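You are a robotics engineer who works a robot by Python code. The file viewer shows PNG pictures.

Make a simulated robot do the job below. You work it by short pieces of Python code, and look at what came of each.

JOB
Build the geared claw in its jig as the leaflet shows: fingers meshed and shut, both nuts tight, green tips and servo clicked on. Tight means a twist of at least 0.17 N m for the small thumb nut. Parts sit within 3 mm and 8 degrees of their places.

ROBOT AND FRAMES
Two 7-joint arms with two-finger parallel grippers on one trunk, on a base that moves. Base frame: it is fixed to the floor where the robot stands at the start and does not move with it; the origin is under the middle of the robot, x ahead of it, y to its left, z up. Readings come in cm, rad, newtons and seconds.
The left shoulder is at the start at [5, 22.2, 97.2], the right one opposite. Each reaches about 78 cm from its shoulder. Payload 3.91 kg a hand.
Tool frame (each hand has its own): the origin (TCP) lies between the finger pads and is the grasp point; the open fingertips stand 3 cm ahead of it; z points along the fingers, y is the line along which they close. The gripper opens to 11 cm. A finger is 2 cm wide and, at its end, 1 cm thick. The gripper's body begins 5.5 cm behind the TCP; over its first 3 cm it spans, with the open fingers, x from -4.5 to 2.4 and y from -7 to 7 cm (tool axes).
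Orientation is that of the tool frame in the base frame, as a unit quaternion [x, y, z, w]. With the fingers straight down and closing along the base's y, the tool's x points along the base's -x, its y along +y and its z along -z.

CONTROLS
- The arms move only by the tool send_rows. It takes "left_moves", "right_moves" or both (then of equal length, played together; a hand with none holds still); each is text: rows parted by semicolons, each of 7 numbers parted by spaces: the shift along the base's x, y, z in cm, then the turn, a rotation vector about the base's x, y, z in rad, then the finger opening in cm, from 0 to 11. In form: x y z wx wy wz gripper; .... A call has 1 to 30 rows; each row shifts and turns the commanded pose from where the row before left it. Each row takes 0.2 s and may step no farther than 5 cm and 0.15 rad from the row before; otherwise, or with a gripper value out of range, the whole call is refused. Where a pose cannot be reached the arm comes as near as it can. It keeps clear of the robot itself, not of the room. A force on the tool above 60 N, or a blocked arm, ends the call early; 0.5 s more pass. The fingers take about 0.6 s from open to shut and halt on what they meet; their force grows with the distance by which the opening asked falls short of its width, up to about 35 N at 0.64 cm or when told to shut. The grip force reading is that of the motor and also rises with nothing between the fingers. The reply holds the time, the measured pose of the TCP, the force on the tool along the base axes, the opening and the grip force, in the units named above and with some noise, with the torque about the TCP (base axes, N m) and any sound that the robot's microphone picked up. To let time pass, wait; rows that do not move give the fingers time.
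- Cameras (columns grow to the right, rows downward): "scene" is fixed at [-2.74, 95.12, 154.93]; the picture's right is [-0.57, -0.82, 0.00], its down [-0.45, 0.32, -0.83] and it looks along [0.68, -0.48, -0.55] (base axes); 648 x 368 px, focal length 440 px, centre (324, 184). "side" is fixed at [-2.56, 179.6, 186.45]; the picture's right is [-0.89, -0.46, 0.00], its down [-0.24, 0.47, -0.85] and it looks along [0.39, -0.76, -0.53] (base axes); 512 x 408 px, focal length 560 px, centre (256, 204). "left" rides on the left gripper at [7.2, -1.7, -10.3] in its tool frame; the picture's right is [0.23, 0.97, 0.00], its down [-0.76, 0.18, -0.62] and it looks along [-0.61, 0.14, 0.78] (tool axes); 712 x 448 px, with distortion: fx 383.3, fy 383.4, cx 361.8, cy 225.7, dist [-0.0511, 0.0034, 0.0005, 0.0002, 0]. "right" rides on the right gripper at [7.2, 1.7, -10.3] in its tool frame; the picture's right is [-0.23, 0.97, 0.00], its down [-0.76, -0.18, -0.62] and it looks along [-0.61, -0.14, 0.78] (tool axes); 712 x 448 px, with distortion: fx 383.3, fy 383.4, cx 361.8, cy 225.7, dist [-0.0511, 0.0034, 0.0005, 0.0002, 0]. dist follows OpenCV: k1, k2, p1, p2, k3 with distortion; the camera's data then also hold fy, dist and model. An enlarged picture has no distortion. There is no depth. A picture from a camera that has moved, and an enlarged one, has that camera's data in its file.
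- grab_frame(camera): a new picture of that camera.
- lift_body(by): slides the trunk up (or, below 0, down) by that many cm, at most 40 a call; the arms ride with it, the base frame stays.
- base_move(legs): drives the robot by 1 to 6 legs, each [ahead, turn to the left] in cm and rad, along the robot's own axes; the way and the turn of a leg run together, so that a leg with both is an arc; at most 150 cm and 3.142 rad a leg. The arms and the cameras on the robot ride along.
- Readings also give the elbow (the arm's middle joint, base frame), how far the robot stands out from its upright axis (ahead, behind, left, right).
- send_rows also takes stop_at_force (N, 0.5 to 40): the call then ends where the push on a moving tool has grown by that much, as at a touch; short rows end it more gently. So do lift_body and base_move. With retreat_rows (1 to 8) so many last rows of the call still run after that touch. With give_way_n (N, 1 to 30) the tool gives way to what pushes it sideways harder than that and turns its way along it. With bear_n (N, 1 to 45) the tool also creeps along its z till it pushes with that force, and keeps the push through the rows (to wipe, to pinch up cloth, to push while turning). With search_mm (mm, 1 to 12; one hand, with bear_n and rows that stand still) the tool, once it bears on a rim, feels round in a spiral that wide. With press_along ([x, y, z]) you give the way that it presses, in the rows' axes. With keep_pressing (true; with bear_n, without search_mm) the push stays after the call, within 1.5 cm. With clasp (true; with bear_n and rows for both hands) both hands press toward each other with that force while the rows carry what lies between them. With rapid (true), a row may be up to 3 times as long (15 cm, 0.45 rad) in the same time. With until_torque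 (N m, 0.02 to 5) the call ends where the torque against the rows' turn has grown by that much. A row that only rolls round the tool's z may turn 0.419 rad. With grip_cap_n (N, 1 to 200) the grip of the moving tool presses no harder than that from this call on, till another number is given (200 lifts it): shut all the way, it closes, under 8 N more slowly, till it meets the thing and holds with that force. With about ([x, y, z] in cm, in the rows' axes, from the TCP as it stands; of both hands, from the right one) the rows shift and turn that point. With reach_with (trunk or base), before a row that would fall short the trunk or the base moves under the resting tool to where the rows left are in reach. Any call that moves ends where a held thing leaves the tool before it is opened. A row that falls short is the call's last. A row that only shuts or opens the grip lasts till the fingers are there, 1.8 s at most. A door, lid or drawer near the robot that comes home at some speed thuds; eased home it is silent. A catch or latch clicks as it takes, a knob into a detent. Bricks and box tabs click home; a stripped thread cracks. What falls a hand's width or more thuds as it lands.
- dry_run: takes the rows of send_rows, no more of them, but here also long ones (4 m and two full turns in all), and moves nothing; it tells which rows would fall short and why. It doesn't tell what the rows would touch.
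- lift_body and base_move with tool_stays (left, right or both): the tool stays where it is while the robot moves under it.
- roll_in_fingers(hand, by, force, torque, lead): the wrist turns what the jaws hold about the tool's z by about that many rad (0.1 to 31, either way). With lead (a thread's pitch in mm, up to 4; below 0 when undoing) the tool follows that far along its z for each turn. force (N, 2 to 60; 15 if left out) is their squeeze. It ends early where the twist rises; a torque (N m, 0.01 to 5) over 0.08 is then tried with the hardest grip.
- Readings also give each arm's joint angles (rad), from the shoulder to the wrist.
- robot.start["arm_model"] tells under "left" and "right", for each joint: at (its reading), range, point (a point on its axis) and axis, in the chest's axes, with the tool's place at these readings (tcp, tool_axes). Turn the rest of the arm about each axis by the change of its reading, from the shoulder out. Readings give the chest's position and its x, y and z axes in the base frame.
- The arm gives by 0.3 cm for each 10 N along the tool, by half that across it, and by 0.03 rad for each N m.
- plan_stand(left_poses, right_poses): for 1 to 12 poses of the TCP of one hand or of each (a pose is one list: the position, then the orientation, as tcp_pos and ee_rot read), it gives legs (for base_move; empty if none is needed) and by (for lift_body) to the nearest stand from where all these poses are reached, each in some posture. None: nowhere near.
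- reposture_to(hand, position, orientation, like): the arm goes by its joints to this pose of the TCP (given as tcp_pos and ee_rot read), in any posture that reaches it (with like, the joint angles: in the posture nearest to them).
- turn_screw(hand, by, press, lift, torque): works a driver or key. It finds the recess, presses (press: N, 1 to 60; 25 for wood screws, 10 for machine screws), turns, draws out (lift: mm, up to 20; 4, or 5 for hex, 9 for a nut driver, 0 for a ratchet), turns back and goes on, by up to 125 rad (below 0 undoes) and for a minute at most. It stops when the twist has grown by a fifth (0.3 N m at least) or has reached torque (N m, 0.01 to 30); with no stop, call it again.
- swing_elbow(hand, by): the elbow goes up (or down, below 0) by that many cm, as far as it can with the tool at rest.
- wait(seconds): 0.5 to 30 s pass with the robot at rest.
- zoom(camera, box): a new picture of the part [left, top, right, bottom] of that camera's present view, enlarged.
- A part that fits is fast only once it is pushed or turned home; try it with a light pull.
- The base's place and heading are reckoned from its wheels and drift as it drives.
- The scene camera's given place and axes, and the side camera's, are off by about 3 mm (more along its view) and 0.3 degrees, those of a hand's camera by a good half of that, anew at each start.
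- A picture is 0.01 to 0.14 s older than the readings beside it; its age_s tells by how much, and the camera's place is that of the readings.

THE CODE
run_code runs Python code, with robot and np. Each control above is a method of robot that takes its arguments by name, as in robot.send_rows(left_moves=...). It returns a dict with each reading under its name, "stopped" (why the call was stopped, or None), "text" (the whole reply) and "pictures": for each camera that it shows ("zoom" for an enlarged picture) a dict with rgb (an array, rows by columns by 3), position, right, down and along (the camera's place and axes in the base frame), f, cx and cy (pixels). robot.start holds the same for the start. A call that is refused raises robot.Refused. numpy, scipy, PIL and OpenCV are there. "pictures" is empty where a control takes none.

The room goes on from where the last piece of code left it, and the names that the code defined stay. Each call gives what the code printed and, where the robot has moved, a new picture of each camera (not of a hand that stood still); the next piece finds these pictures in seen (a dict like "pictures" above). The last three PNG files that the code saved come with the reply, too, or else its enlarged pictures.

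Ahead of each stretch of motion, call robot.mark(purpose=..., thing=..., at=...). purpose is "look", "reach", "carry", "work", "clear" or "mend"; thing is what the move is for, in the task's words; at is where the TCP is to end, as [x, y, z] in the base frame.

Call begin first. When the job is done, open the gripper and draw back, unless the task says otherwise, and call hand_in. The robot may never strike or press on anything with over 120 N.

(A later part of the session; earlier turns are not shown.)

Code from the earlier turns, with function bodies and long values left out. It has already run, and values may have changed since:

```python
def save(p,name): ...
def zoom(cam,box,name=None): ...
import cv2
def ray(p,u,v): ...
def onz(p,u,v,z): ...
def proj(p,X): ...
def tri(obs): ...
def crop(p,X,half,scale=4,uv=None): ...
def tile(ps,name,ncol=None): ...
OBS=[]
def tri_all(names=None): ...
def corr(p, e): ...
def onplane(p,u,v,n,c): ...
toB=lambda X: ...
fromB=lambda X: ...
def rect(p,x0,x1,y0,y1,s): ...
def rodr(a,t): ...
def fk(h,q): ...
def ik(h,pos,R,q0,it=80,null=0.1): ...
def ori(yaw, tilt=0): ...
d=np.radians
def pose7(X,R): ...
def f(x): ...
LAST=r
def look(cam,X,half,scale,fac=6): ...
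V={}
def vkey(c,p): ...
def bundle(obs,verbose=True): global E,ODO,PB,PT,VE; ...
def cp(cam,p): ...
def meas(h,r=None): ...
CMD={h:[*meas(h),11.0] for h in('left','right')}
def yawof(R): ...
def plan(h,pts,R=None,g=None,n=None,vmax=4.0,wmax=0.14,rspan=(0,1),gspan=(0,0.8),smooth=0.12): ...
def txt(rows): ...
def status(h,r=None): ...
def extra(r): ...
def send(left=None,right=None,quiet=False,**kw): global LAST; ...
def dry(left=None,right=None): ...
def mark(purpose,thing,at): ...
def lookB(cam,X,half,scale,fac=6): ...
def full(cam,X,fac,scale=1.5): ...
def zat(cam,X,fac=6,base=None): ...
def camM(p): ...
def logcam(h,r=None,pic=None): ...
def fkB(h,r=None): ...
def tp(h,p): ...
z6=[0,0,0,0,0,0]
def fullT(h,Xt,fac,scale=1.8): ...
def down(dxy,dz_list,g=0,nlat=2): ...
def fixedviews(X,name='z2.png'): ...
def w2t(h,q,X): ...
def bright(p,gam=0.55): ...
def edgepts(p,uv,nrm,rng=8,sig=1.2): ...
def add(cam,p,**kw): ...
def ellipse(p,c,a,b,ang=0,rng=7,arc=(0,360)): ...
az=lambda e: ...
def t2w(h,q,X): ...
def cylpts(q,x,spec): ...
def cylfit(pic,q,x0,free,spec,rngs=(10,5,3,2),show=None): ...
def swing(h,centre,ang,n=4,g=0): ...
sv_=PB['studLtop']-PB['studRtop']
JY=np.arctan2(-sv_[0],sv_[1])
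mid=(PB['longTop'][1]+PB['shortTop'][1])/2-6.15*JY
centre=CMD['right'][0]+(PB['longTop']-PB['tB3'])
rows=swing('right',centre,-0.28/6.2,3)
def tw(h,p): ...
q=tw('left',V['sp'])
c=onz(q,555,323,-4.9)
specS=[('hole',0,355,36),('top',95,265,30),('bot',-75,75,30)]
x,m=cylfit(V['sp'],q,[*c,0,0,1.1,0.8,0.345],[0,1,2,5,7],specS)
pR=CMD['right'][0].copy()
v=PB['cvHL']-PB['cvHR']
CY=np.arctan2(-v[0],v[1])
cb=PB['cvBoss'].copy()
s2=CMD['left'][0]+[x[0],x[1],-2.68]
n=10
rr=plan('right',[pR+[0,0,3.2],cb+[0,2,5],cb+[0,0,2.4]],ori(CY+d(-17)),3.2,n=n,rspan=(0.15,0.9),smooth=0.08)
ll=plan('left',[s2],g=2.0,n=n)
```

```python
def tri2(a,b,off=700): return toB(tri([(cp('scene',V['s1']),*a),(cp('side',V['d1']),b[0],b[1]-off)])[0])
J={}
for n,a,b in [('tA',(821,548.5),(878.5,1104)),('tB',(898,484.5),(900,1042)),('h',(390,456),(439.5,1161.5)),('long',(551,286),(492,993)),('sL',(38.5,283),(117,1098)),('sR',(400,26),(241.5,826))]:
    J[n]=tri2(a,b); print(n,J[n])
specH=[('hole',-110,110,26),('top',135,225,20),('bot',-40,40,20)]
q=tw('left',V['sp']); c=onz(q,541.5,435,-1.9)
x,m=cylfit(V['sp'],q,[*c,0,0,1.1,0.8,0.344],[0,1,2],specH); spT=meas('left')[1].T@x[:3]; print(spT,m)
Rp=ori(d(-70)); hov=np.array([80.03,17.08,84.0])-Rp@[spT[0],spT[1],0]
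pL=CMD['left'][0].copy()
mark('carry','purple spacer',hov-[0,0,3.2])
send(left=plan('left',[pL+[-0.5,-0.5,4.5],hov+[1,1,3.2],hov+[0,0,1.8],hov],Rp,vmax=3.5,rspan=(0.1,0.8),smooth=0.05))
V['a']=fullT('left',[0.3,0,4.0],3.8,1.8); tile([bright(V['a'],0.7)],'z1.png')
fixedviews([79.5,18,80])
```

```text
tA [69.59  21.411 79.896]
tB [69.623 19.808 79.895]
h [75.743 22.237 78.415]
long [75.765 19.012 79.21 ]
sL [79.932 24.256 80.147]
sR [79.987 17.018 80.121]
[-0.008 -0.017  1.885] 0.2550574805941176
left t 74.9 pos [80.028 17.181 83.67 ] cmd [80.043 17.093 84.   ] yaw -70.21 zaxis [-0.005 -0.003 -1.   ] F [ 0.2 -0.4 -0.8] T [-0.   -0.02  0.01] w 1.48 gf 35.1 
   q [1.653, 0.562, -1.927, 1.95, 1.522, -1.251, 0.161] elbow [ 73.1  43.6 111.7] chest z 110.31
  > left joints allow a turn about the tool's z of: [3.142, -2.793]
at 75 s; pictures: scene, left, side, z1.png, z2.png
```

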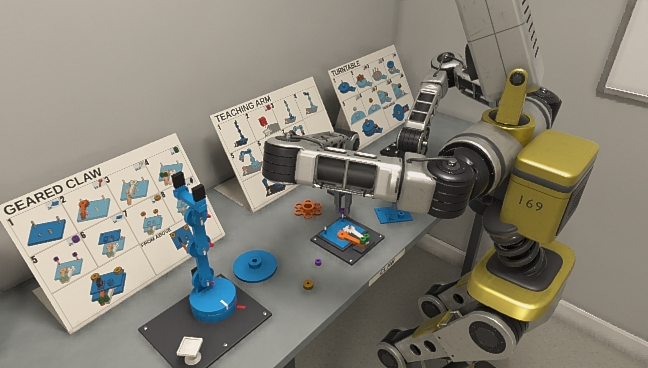

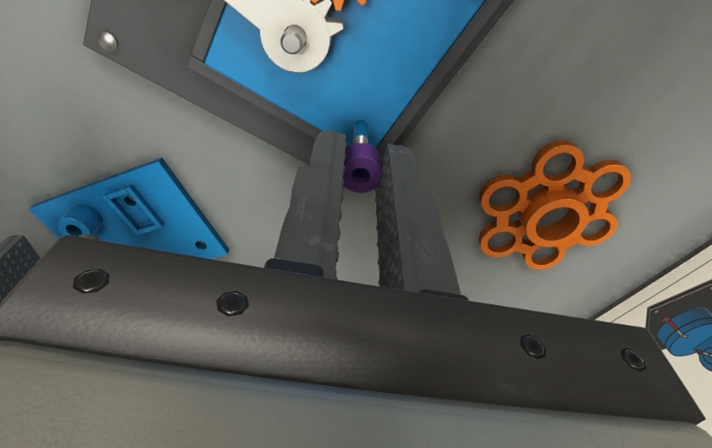

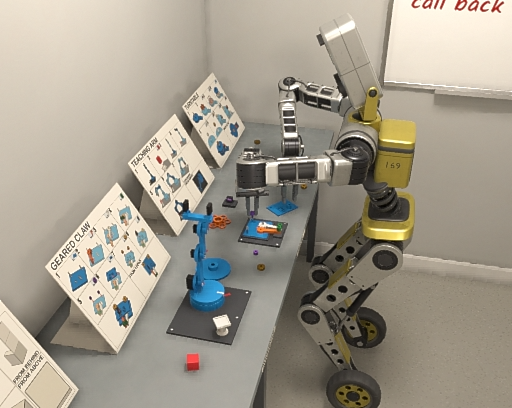

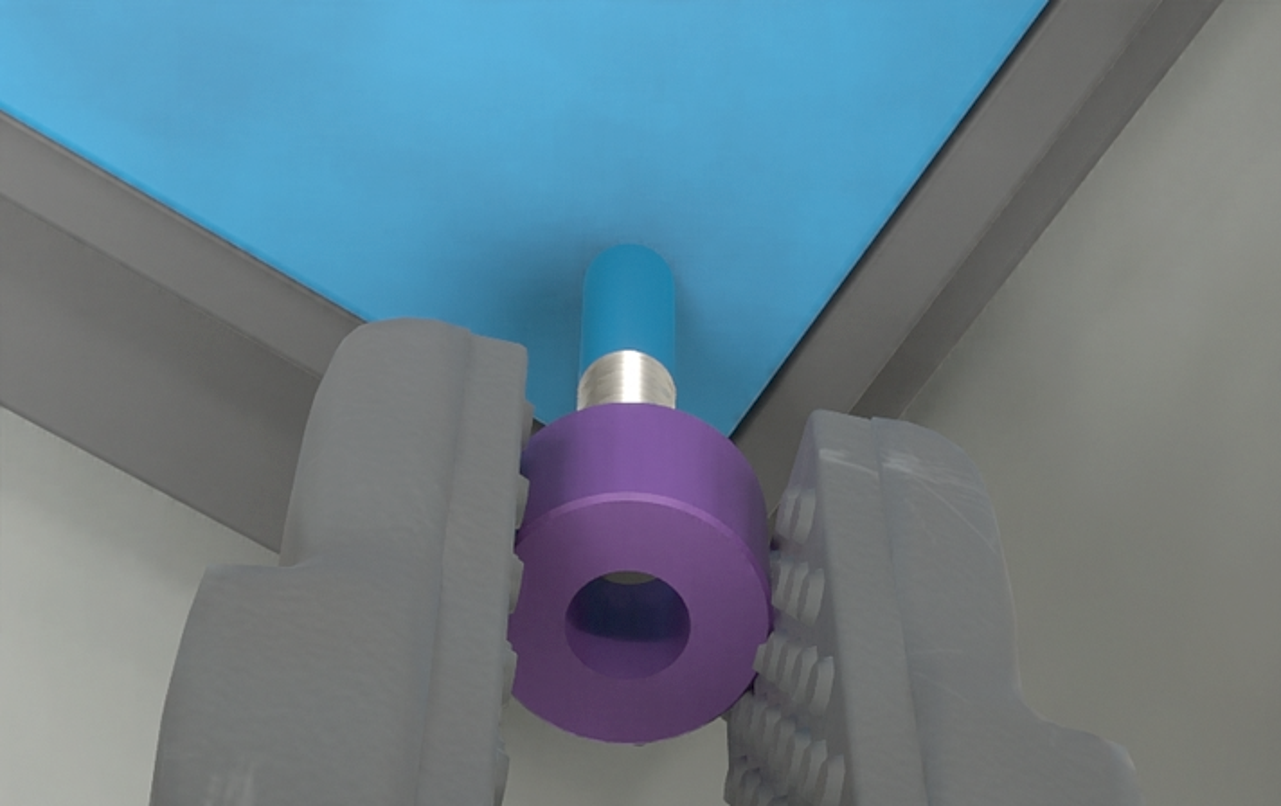

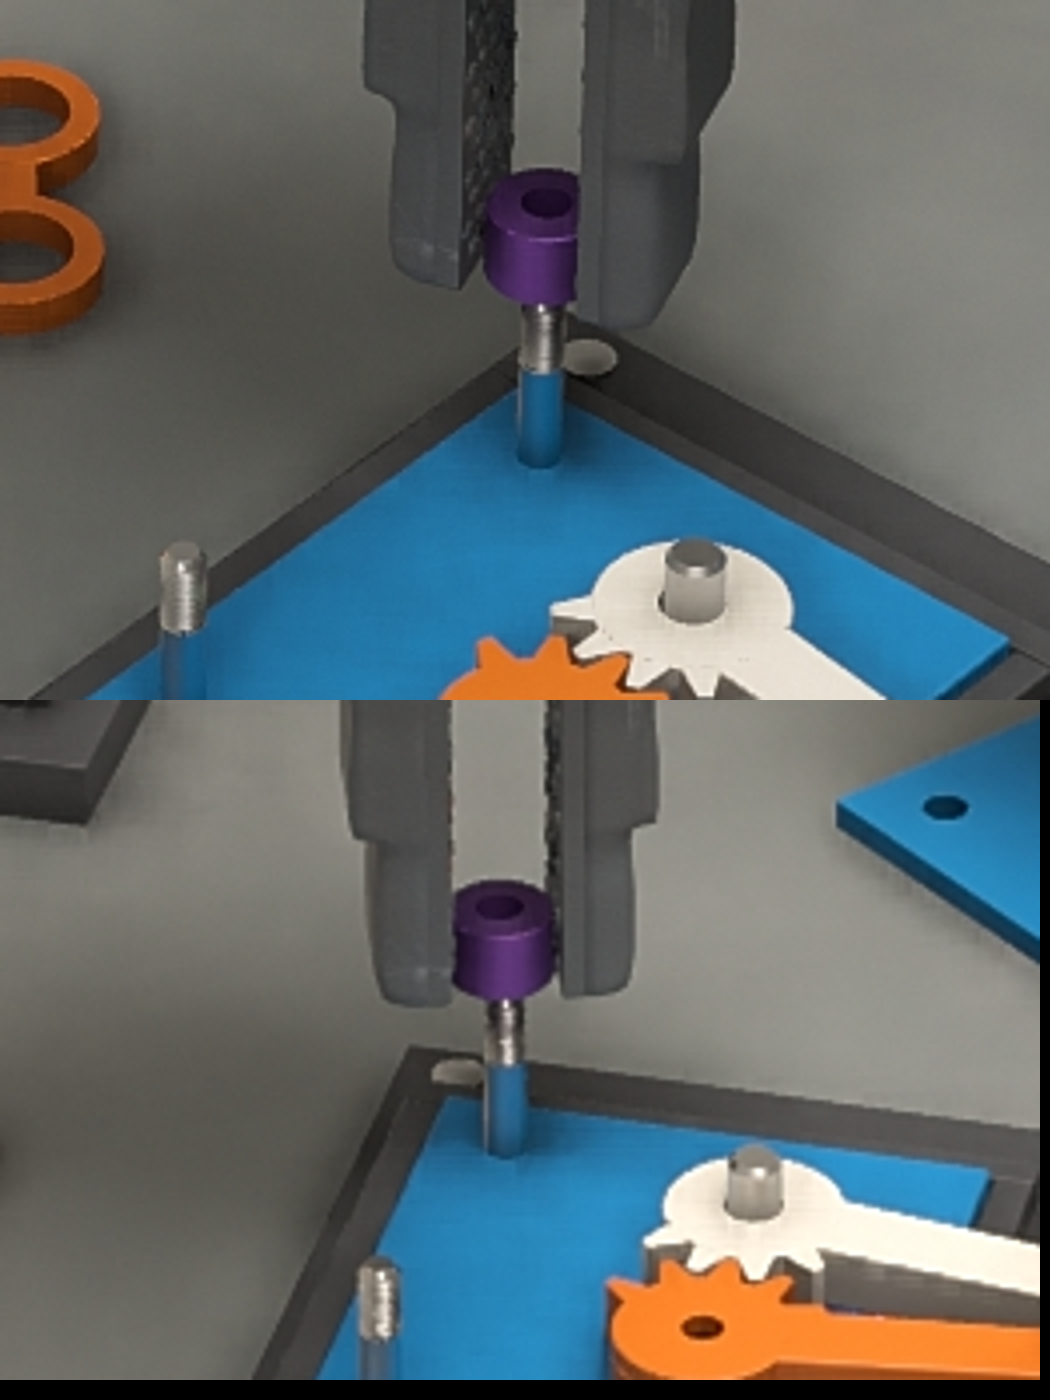

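```python
X=tri2((547,203),(500,907)); print(X,J['sR']-X)
q=tw('left',V['a']); c=onz(q,628,625,-1.885)
zs=-1.885-(X[2]-77.43)  # plate level
b=onz(q,629,243,zs); e=q['position'][:2]-b[:2]; b[:2]-=0.3*e/np.linalg.norm(e); print(c,b,b-c)
```

```text
[80.072 16.933 81.522] [-0.086  0.086 -1.401]
[-0.025 -0.015 -1.885] [-0.133  0.074 -5.977] [-0.108  0.089 -4.092]
at 75 s; pictures: none, as the robot has not moved
```

```python
m0=meas('left')[0]
send(left=down([-0.07,0.06],[.05,.1,.15,.15,.2,.3,.4,.45,.45,.35,.2,.1]),stop_at_force=4)
print(meas('left')[0]-m0)
fixedviews([79.5,18,79])
```

```text
left t 77.2 pos [79.998 17.014 82.26 ] cmd [79.998 17.014 82.26 ] yaw -70.21 zaxis [-0.005 -0.003 -1.   ] F [ 0.8 -0.1 -0.4] T [ 0.01 -0.01 -0.01] w 1.48 gf 35.0 
   q [1.62, 0.557, -1.941, 1.941, 1.487, -1.232, 0.168] elbow [ 73.2  43.3 110.8] chest z 110.31
  > left joints allow a turn about the tool's z of: [3.142, -2.793]
  > stopped in row 9 (left hand): the force on the tool changed by as much as was asked; the commanded pose now lies on the row's line, as far along as the tool got
  STOPPED: stopped in row 9 (left hand): the force on the tool changed by as much as was asked; the commanded pose now lies on the row's line, as far along as the tool got
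[-0.03  -0.168 -1.41 ]
at 77 s; pictures: scene, left, side, z2.png
```

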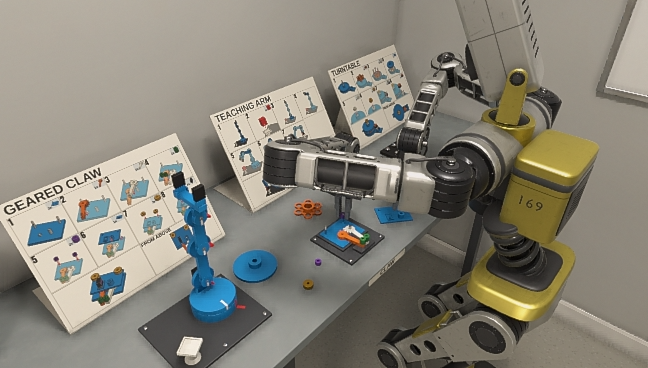

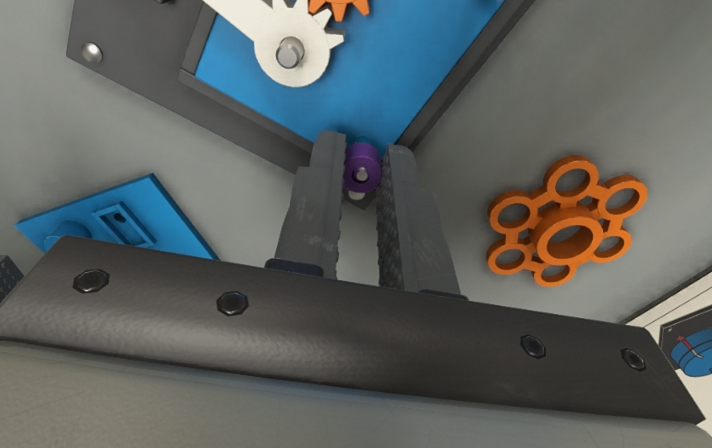

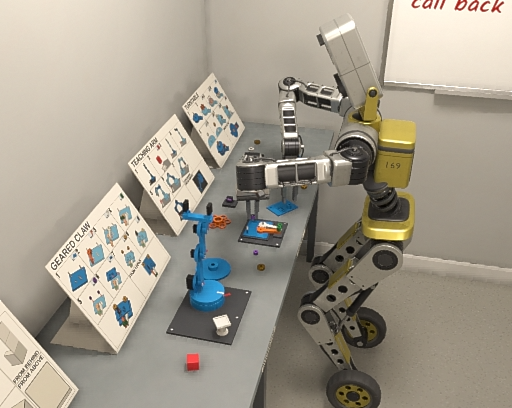

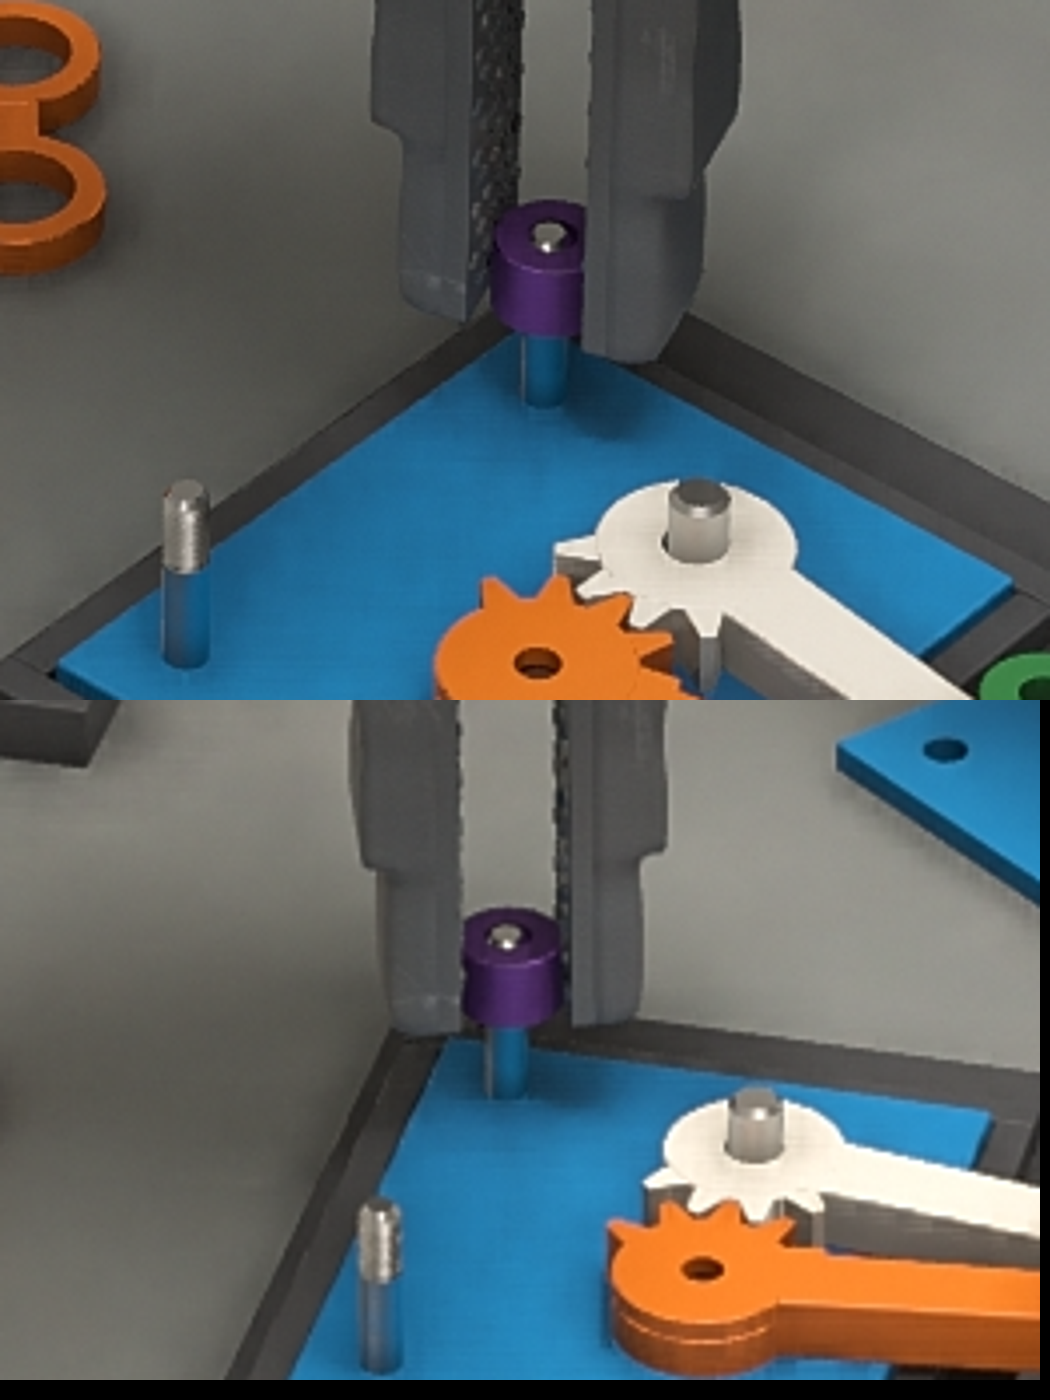

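```python
V['a']=fullT('left',[0.1,0,2.2],6,1.8); tile([bright(V['a'],0.7)],'z1.png')
```

```text
at 77 s; pictures: z1.png
```

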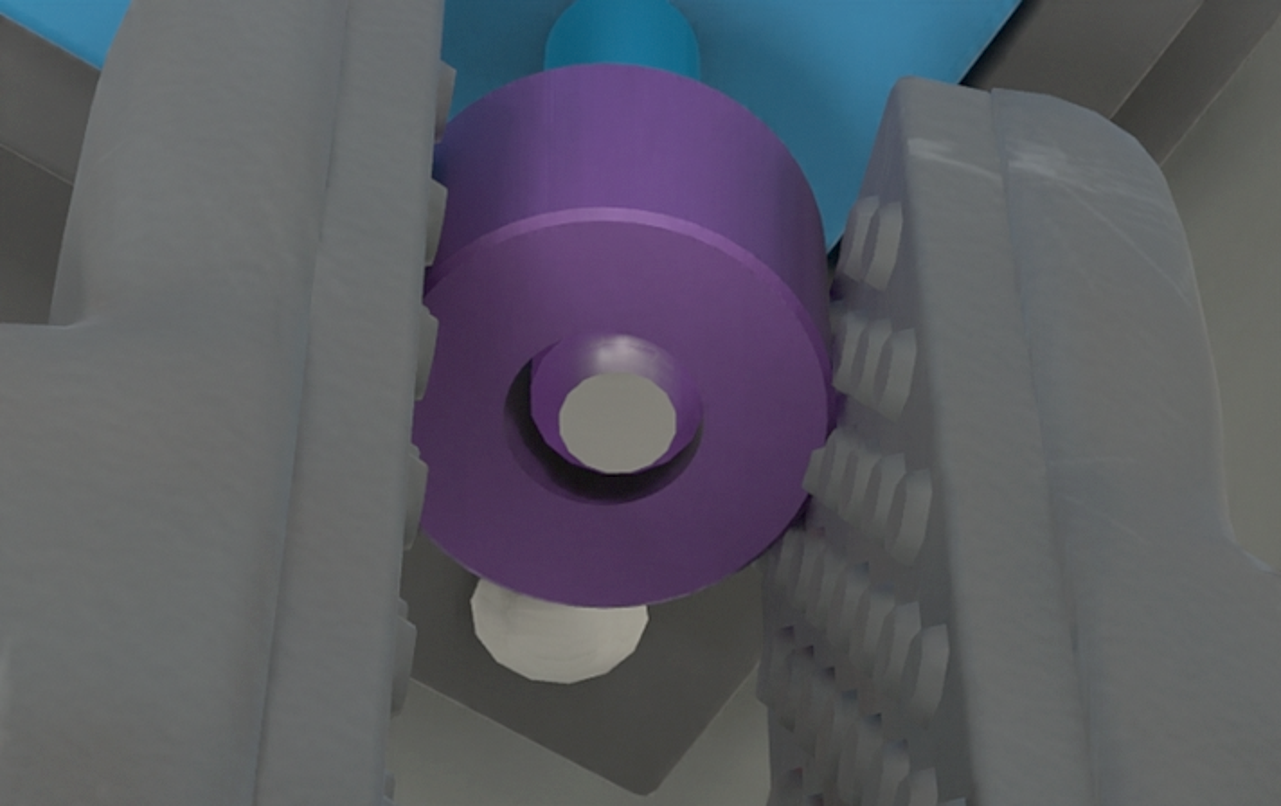

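```python
send(left=down([0.04,0.03],[0,.05,.15,.25,.35,.35,.25,.1]),stop_at_force=5)
print(meas('left')[0]-m0)
fixedviews([79.5,18,79])
```

```text
left t 79.2 pos [79.908 17.282 80.76 ] cmd [80.038 17.044 80.76 ] yaw -70.21 zaxis [-0.005 -0.003 -1.   ] F [0.1 0.5 0.6] T [-0.04  0.01  0.01] w 1.48 gf 35.0 
   q [1.59, 0.553, -1.957, 1.923, 1.456, -1.211, 0.166] elbow [ 73.2  43.5 110. ] chest z 110.31
  > left joints allow a turn about the tool's z of: [3.142, -2.793]
[-0.12   0.101 -2.91 ]
at 79 s; pictures: scene, left, side, z2.png
```

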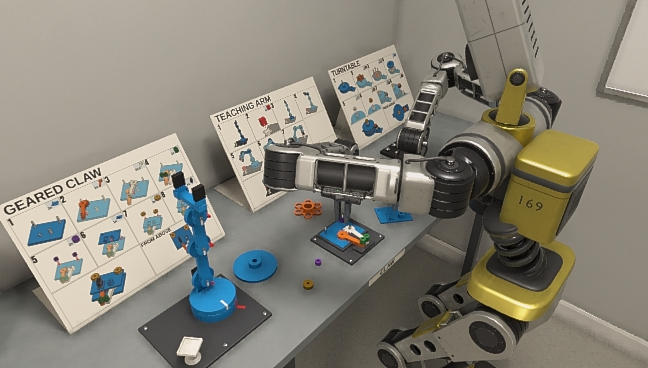

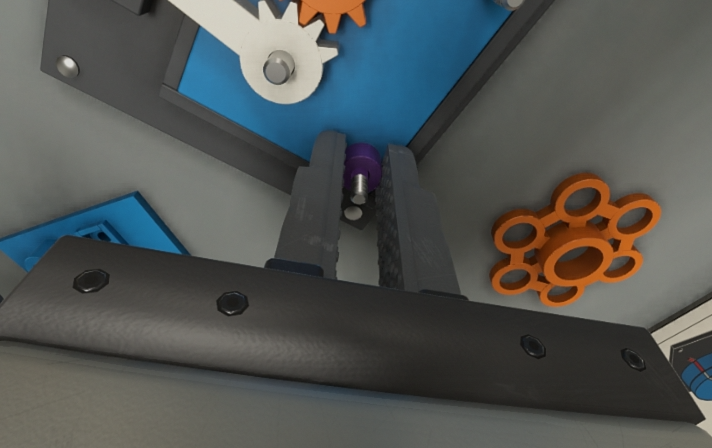

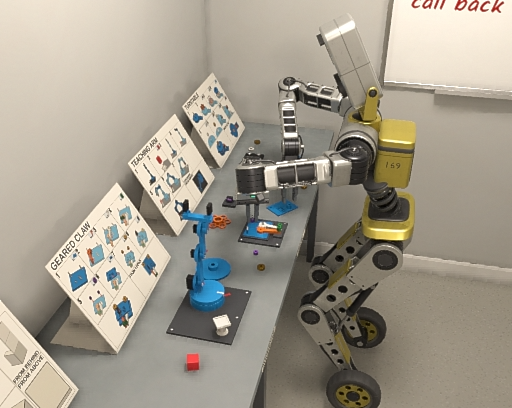

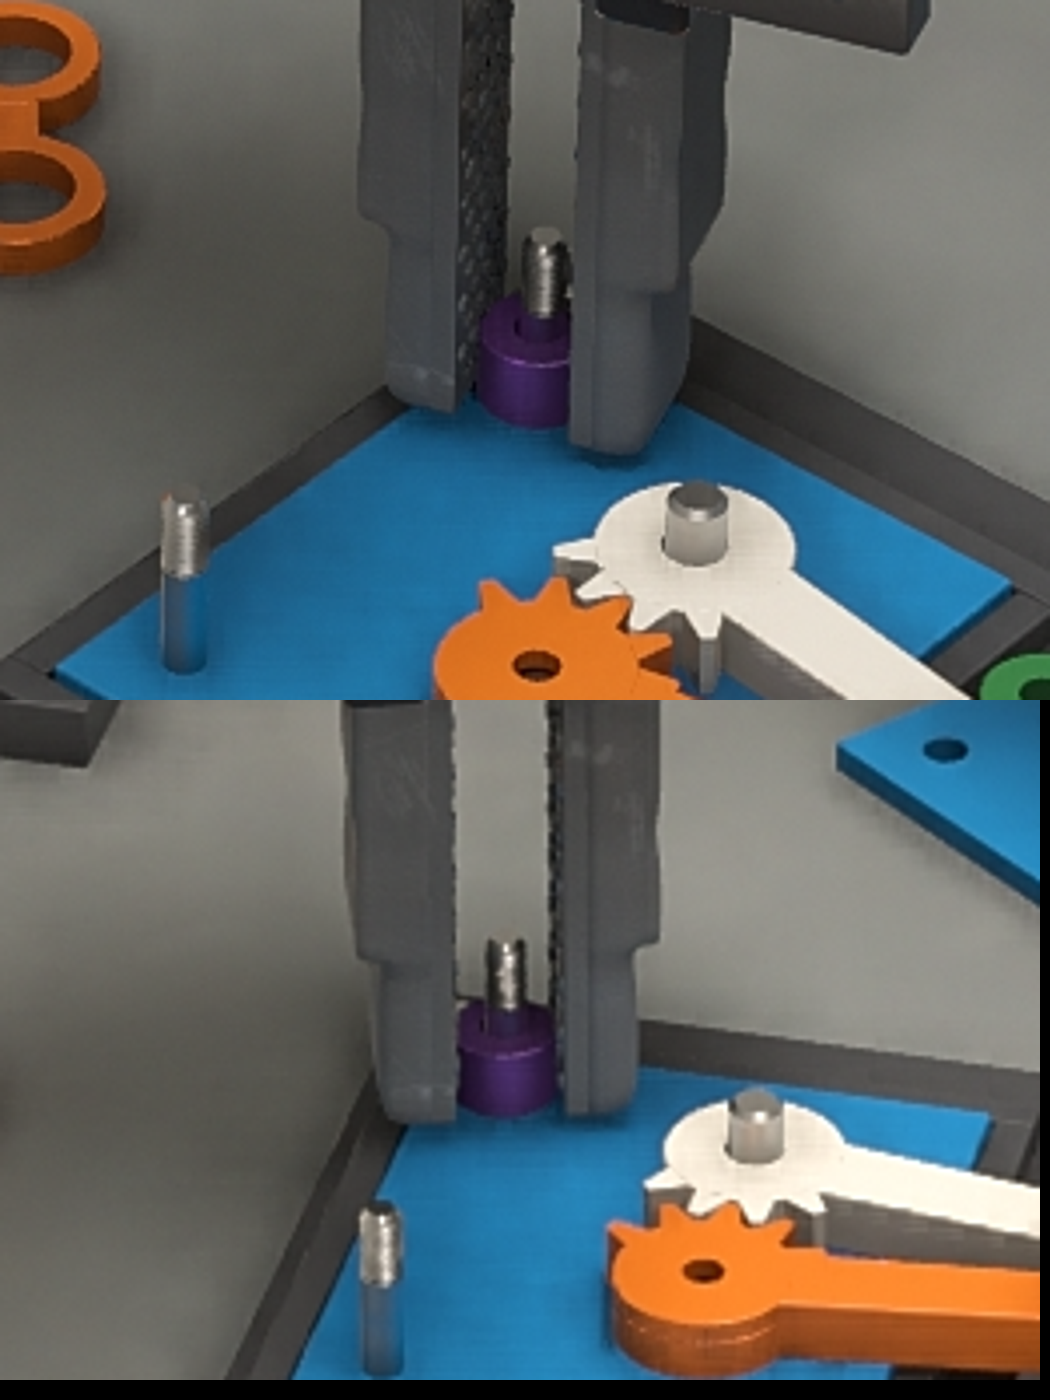

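```python
pL=CMD['left'][0].copy()
mark('clear','purple spacer',pL+[0,0,3.5])
send(left=[z6+[2.8]],quiet=True)
s1=PB['sp1']+[0.05,-0.1,0]; s1[2]=79.2
mark('reach','purple spacer',s1)
send(left=plan('left',[pL+[0,0,4.3],s1+[0.7,-2.2,6],s1+[0,0,2.5]],ori(d(-60)),2.8,vmax=3.3,rspan=(0.2,0.8),smooth=0.08))
V['sp']=fullT('left',[0,0,4.6],4.5,1.5)
q=tw('left',V['sp'])
def blob(p,test):
    m=test(p['rgb'].astype(float)).astype(np.uint8); m=cv2.morphologyEx(m,cv2.MORPH_OPEN,np.ones((5,5)))
    n,lab,st,ce=cv2.connectedComponentsWithStats(m); return st[1+st[1:,4].argmax()]
purple=lambda I:(I[...,2]>I[...,1]*1.3+4)&(I[...,0]>I[...,1]*1.2+2)
l,t_,w,h_,_=blob(V['sp'],purple); c=onz(q,l+w/2,t_+h_-0.44*w,-4.6)
x,m=cylfit(V['sp'],q,[*c,0,0,1.1,0.8,0.344],[0,1,2],specS,show='z1.png'); print(x,m)
```

```text
left t 82.3 pos [74.872 32.939 81.65 ] cmd [74.824 32.734 81.7  ] yaw -60.27 zaxis [ 0.003  0.    -1.   ] F [0.4 0.9 0. ] T [ 0.03 -0.01 -0.02] w 2.85 gf 0.0 
   q [1.672, 1.155, -2.072, 2.215, 1.349, -1.222, 0.042] elbow [ 60.9  55.9 110.8] chest z 110.27
  > left joints allow a turn about the tool's z of: [2.967, -2.967]
[-0.141  0.041 -4.326  0.     0.     1.1    0.8    0.344] 0.2521472243080308
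at 82 s; pictures: scene, left, side, z1.png
```

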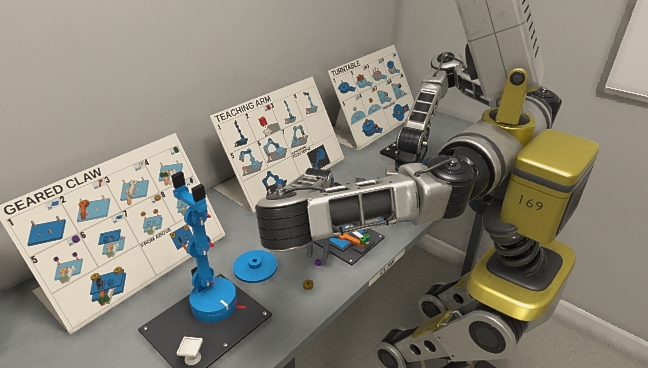

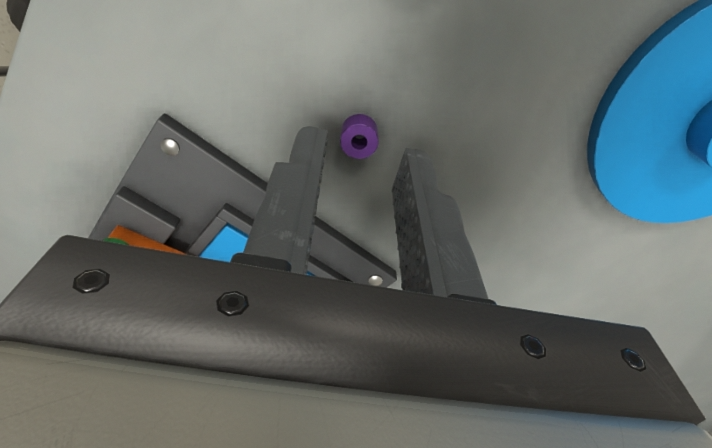

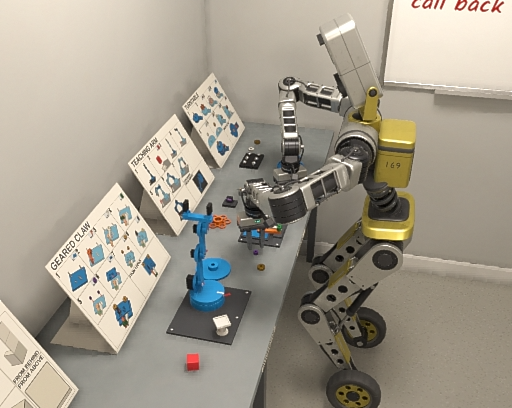

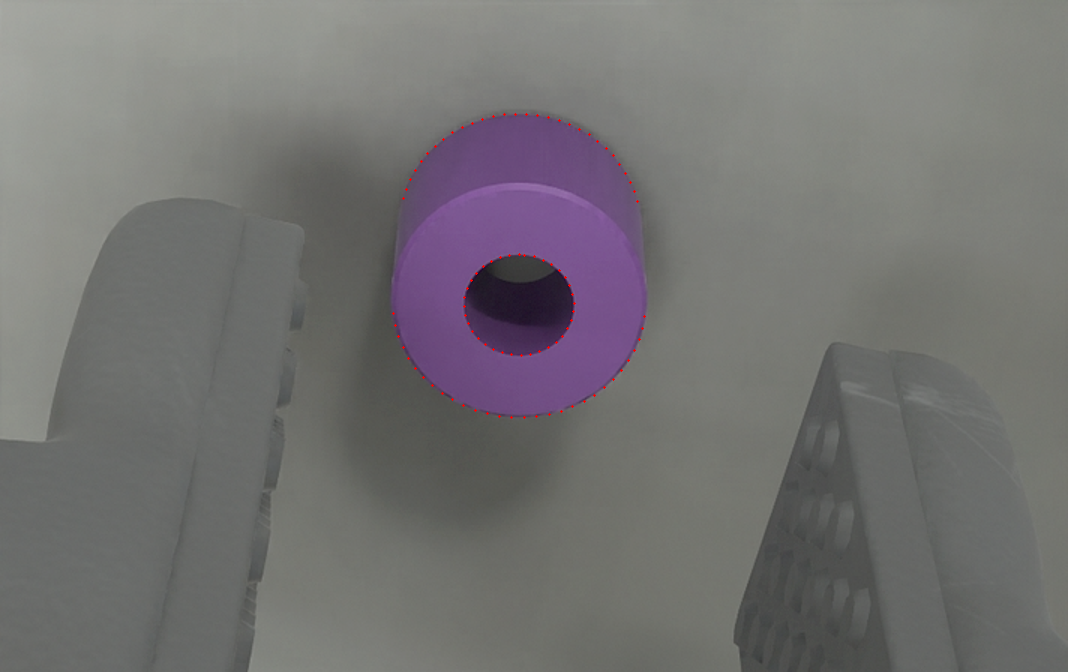

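```python
s1=CMD['left'][0]+[x[0]*0.6,x[1]*0.6,-2.3]
send(left=np.vstack([plan('left',[s1],g=2.0,n=4),[z6+[0]]]))
assert 1.4<LAST['left_grip_width']<1.6
hov=np.array([79.88,24.33,84.1])
mark('carry','purple spacer',hov-[0,0,3.2])
send(left=plan('left',[s1+[0,0,3.5],hov+[-1,1.7,2.4],hov+[0,0,1.5],hov],ori(d(-65)),vmax=3.0,rspan=(0.1,0.8),smooth=0.07))
V['a']=fullT('left',[0.3,0,4.0],3.8,1.8); tile([bright(V['a'],0.7)],'z1.png')
fixedviews([79.5,22.5,80])
```

```text
left t 83.9 pos [74.907 32.869 79.2  ] cmd [74.74  32.758 79.4  ] yaw -60.27 zaxis [ 0.003  0.    -1.   ] F [-0.3 -1.1  1.6] T [0.01 0.02 0.02] w 1.47 gf 34.7 
   q [1.611, 1.131, -2.089, 2.185, 1.29, -1.169, 0.058] elbow [ 61.4  55.5 110. ] chest z 110.26
  > left joints allow a turn about the tool's z of: [3.142, -2.967]
left t 86.0 pos [80.014 24.538 84.09 ] cmd [79.88 24.33 84.1 ] yaw -64.93 zaxis [ 0.006 -0.002 -1.   ] F [-1.1  0.2 -0.8] T [ 0.02 -0.01  0.02] w 1.47 gf 35.0 
   q [1.693, 0.81, -1.962, 2.044, 1.503, -1.26, 0.096] elbow [ 68.9  49.4 111.9] chest z 110.14
  > left joints allow a turn about the tool's z of: [2.967, -2.793]
at 86 s; pictures: scene, left, side, z1.png, z2.png
```

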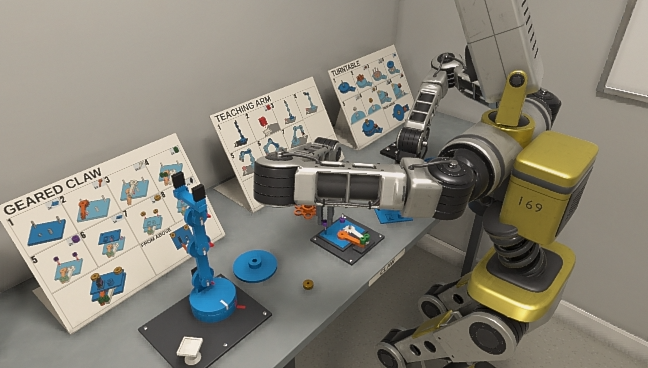

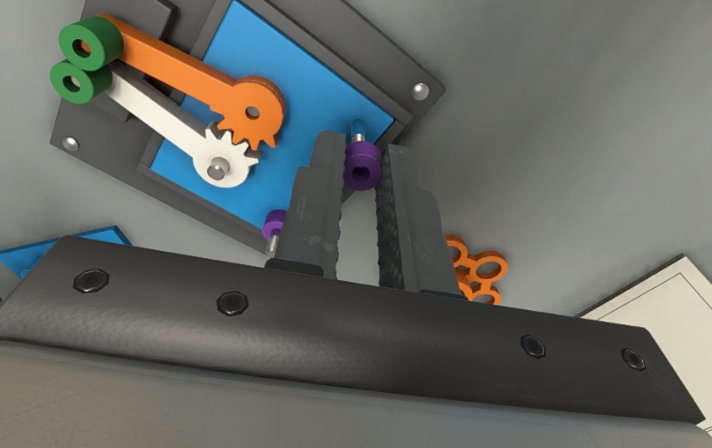

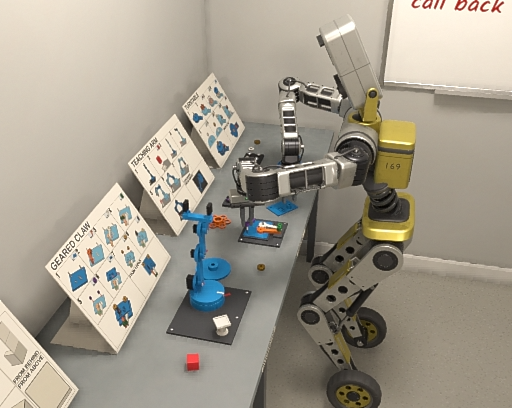

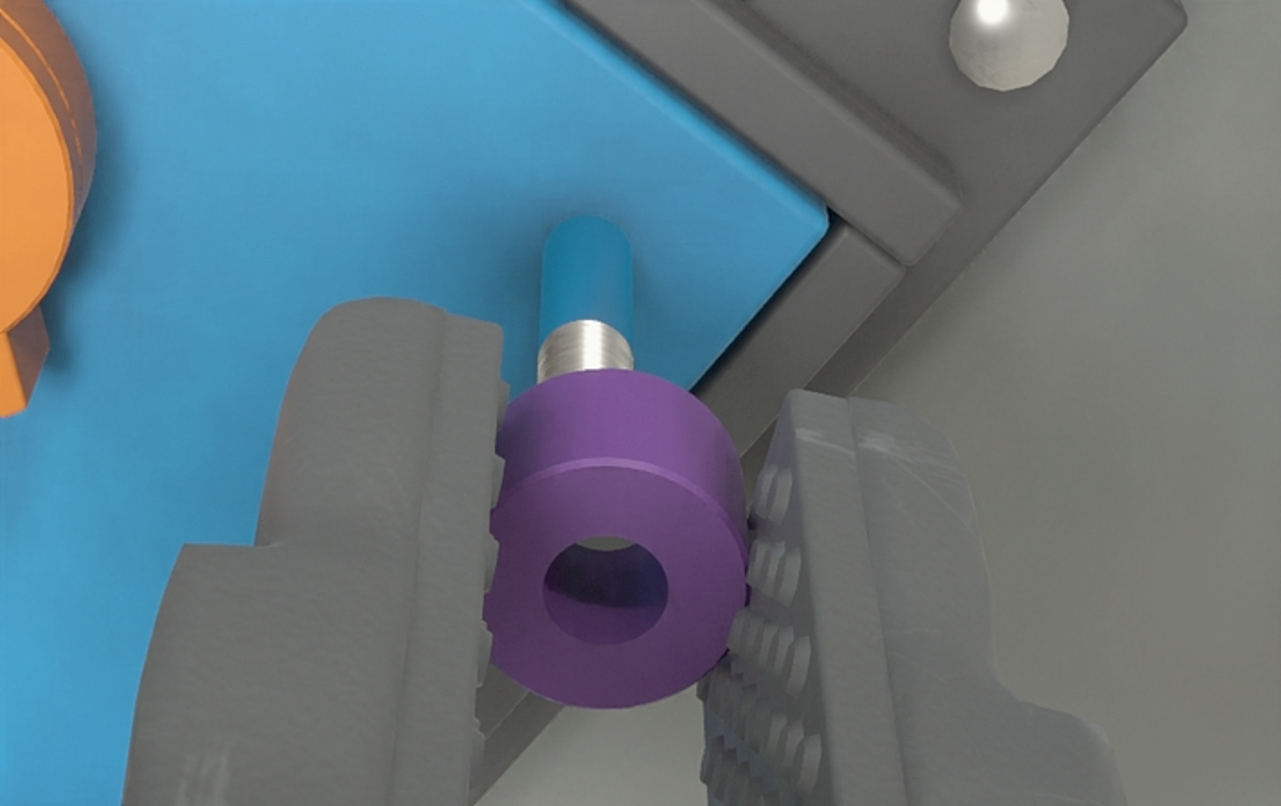

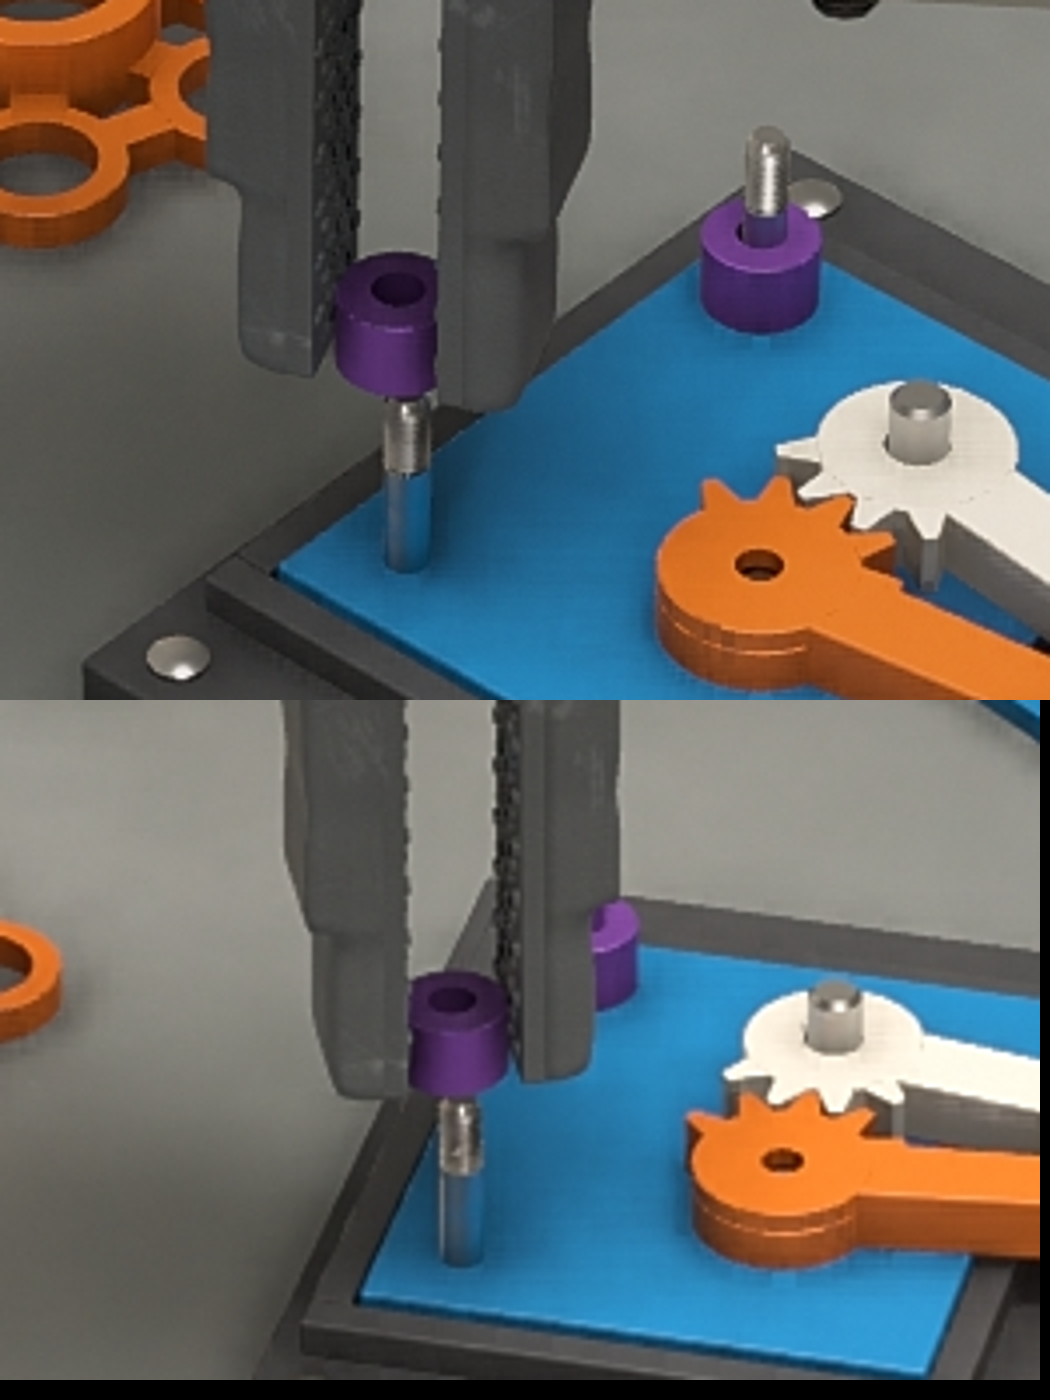

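```python
X=tri2((398,289),(453,998.5)); Sb=tri2((406,557),(461,1255)); print(X,Sb,Sb-X)
q=tw('left',V['a']); c=onz(q,606,590,-2.0)
x,m=cylfit(V['a'],q,[*c,0,0,1.1,0.8,0.344],[0,1,2],specH); c=x[:3]
zs=c[2]-(X[2]-77.43)
b=onz(q,587.5,215,zs); e=q['position'][:2]-b[:2]; b[:2]-=0.3*e/np.linalg.norm(e); print(c,b-c)
off=((b-c)[:2]*2+(Sb-X)[:2])/3; print(off); assert np.linalg.norm(off)<0.25
dz=X[2]-78.53-0.06; steps=np.array([.05,.1,.15,.15,.2,.3,.3,.25,.2,.25,.4,.35,.2,.1]); steps*=dz/steps.sum()
m0=meas('left')[0]
send(left=down(off*0.55,steps),stop_at_force=5)
print(meas('left')[0]-m0,dz)
V['a']=fullT('left',[0.1,0,2.2],5,1.6); tile([bright(V['a'],0.7)],'z1.png')
fixedviews([79.5,22.5,79.5])
```

```text
[79.954 24.442 81.894] [79.913 24.291 77.433] [-0.041 -0.151 -4.461]
[-0.003  0.001 -2.01 ] [-0.061 -0.133 -4.464]
[-0.054 -0.139]
left t 89.1 pos [79.875 24.345 80.88 ] cmd [79.85  24.254 80.796] yaw -64.93 zaxis [ 0.005 -0.004 -1.   ] F [ 0.2 -0.8  1.9] T [-0.01 -0.05  0.02] w 1.47 gf 35.9 
   q [1.616, 0.791, -1.99, 2.012, 1.424, -1.204, 0.113] elbow [ 69.5  48.9 110.5] chest z 110.14
  > left joints allow a turn about the tool's z of: [3.142, -2.967]
[-0.139 -0.193 -3.21 ] 3.3038735075760877
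at 89 s; pictures: scene, left, side, z1.png, z2.png
```

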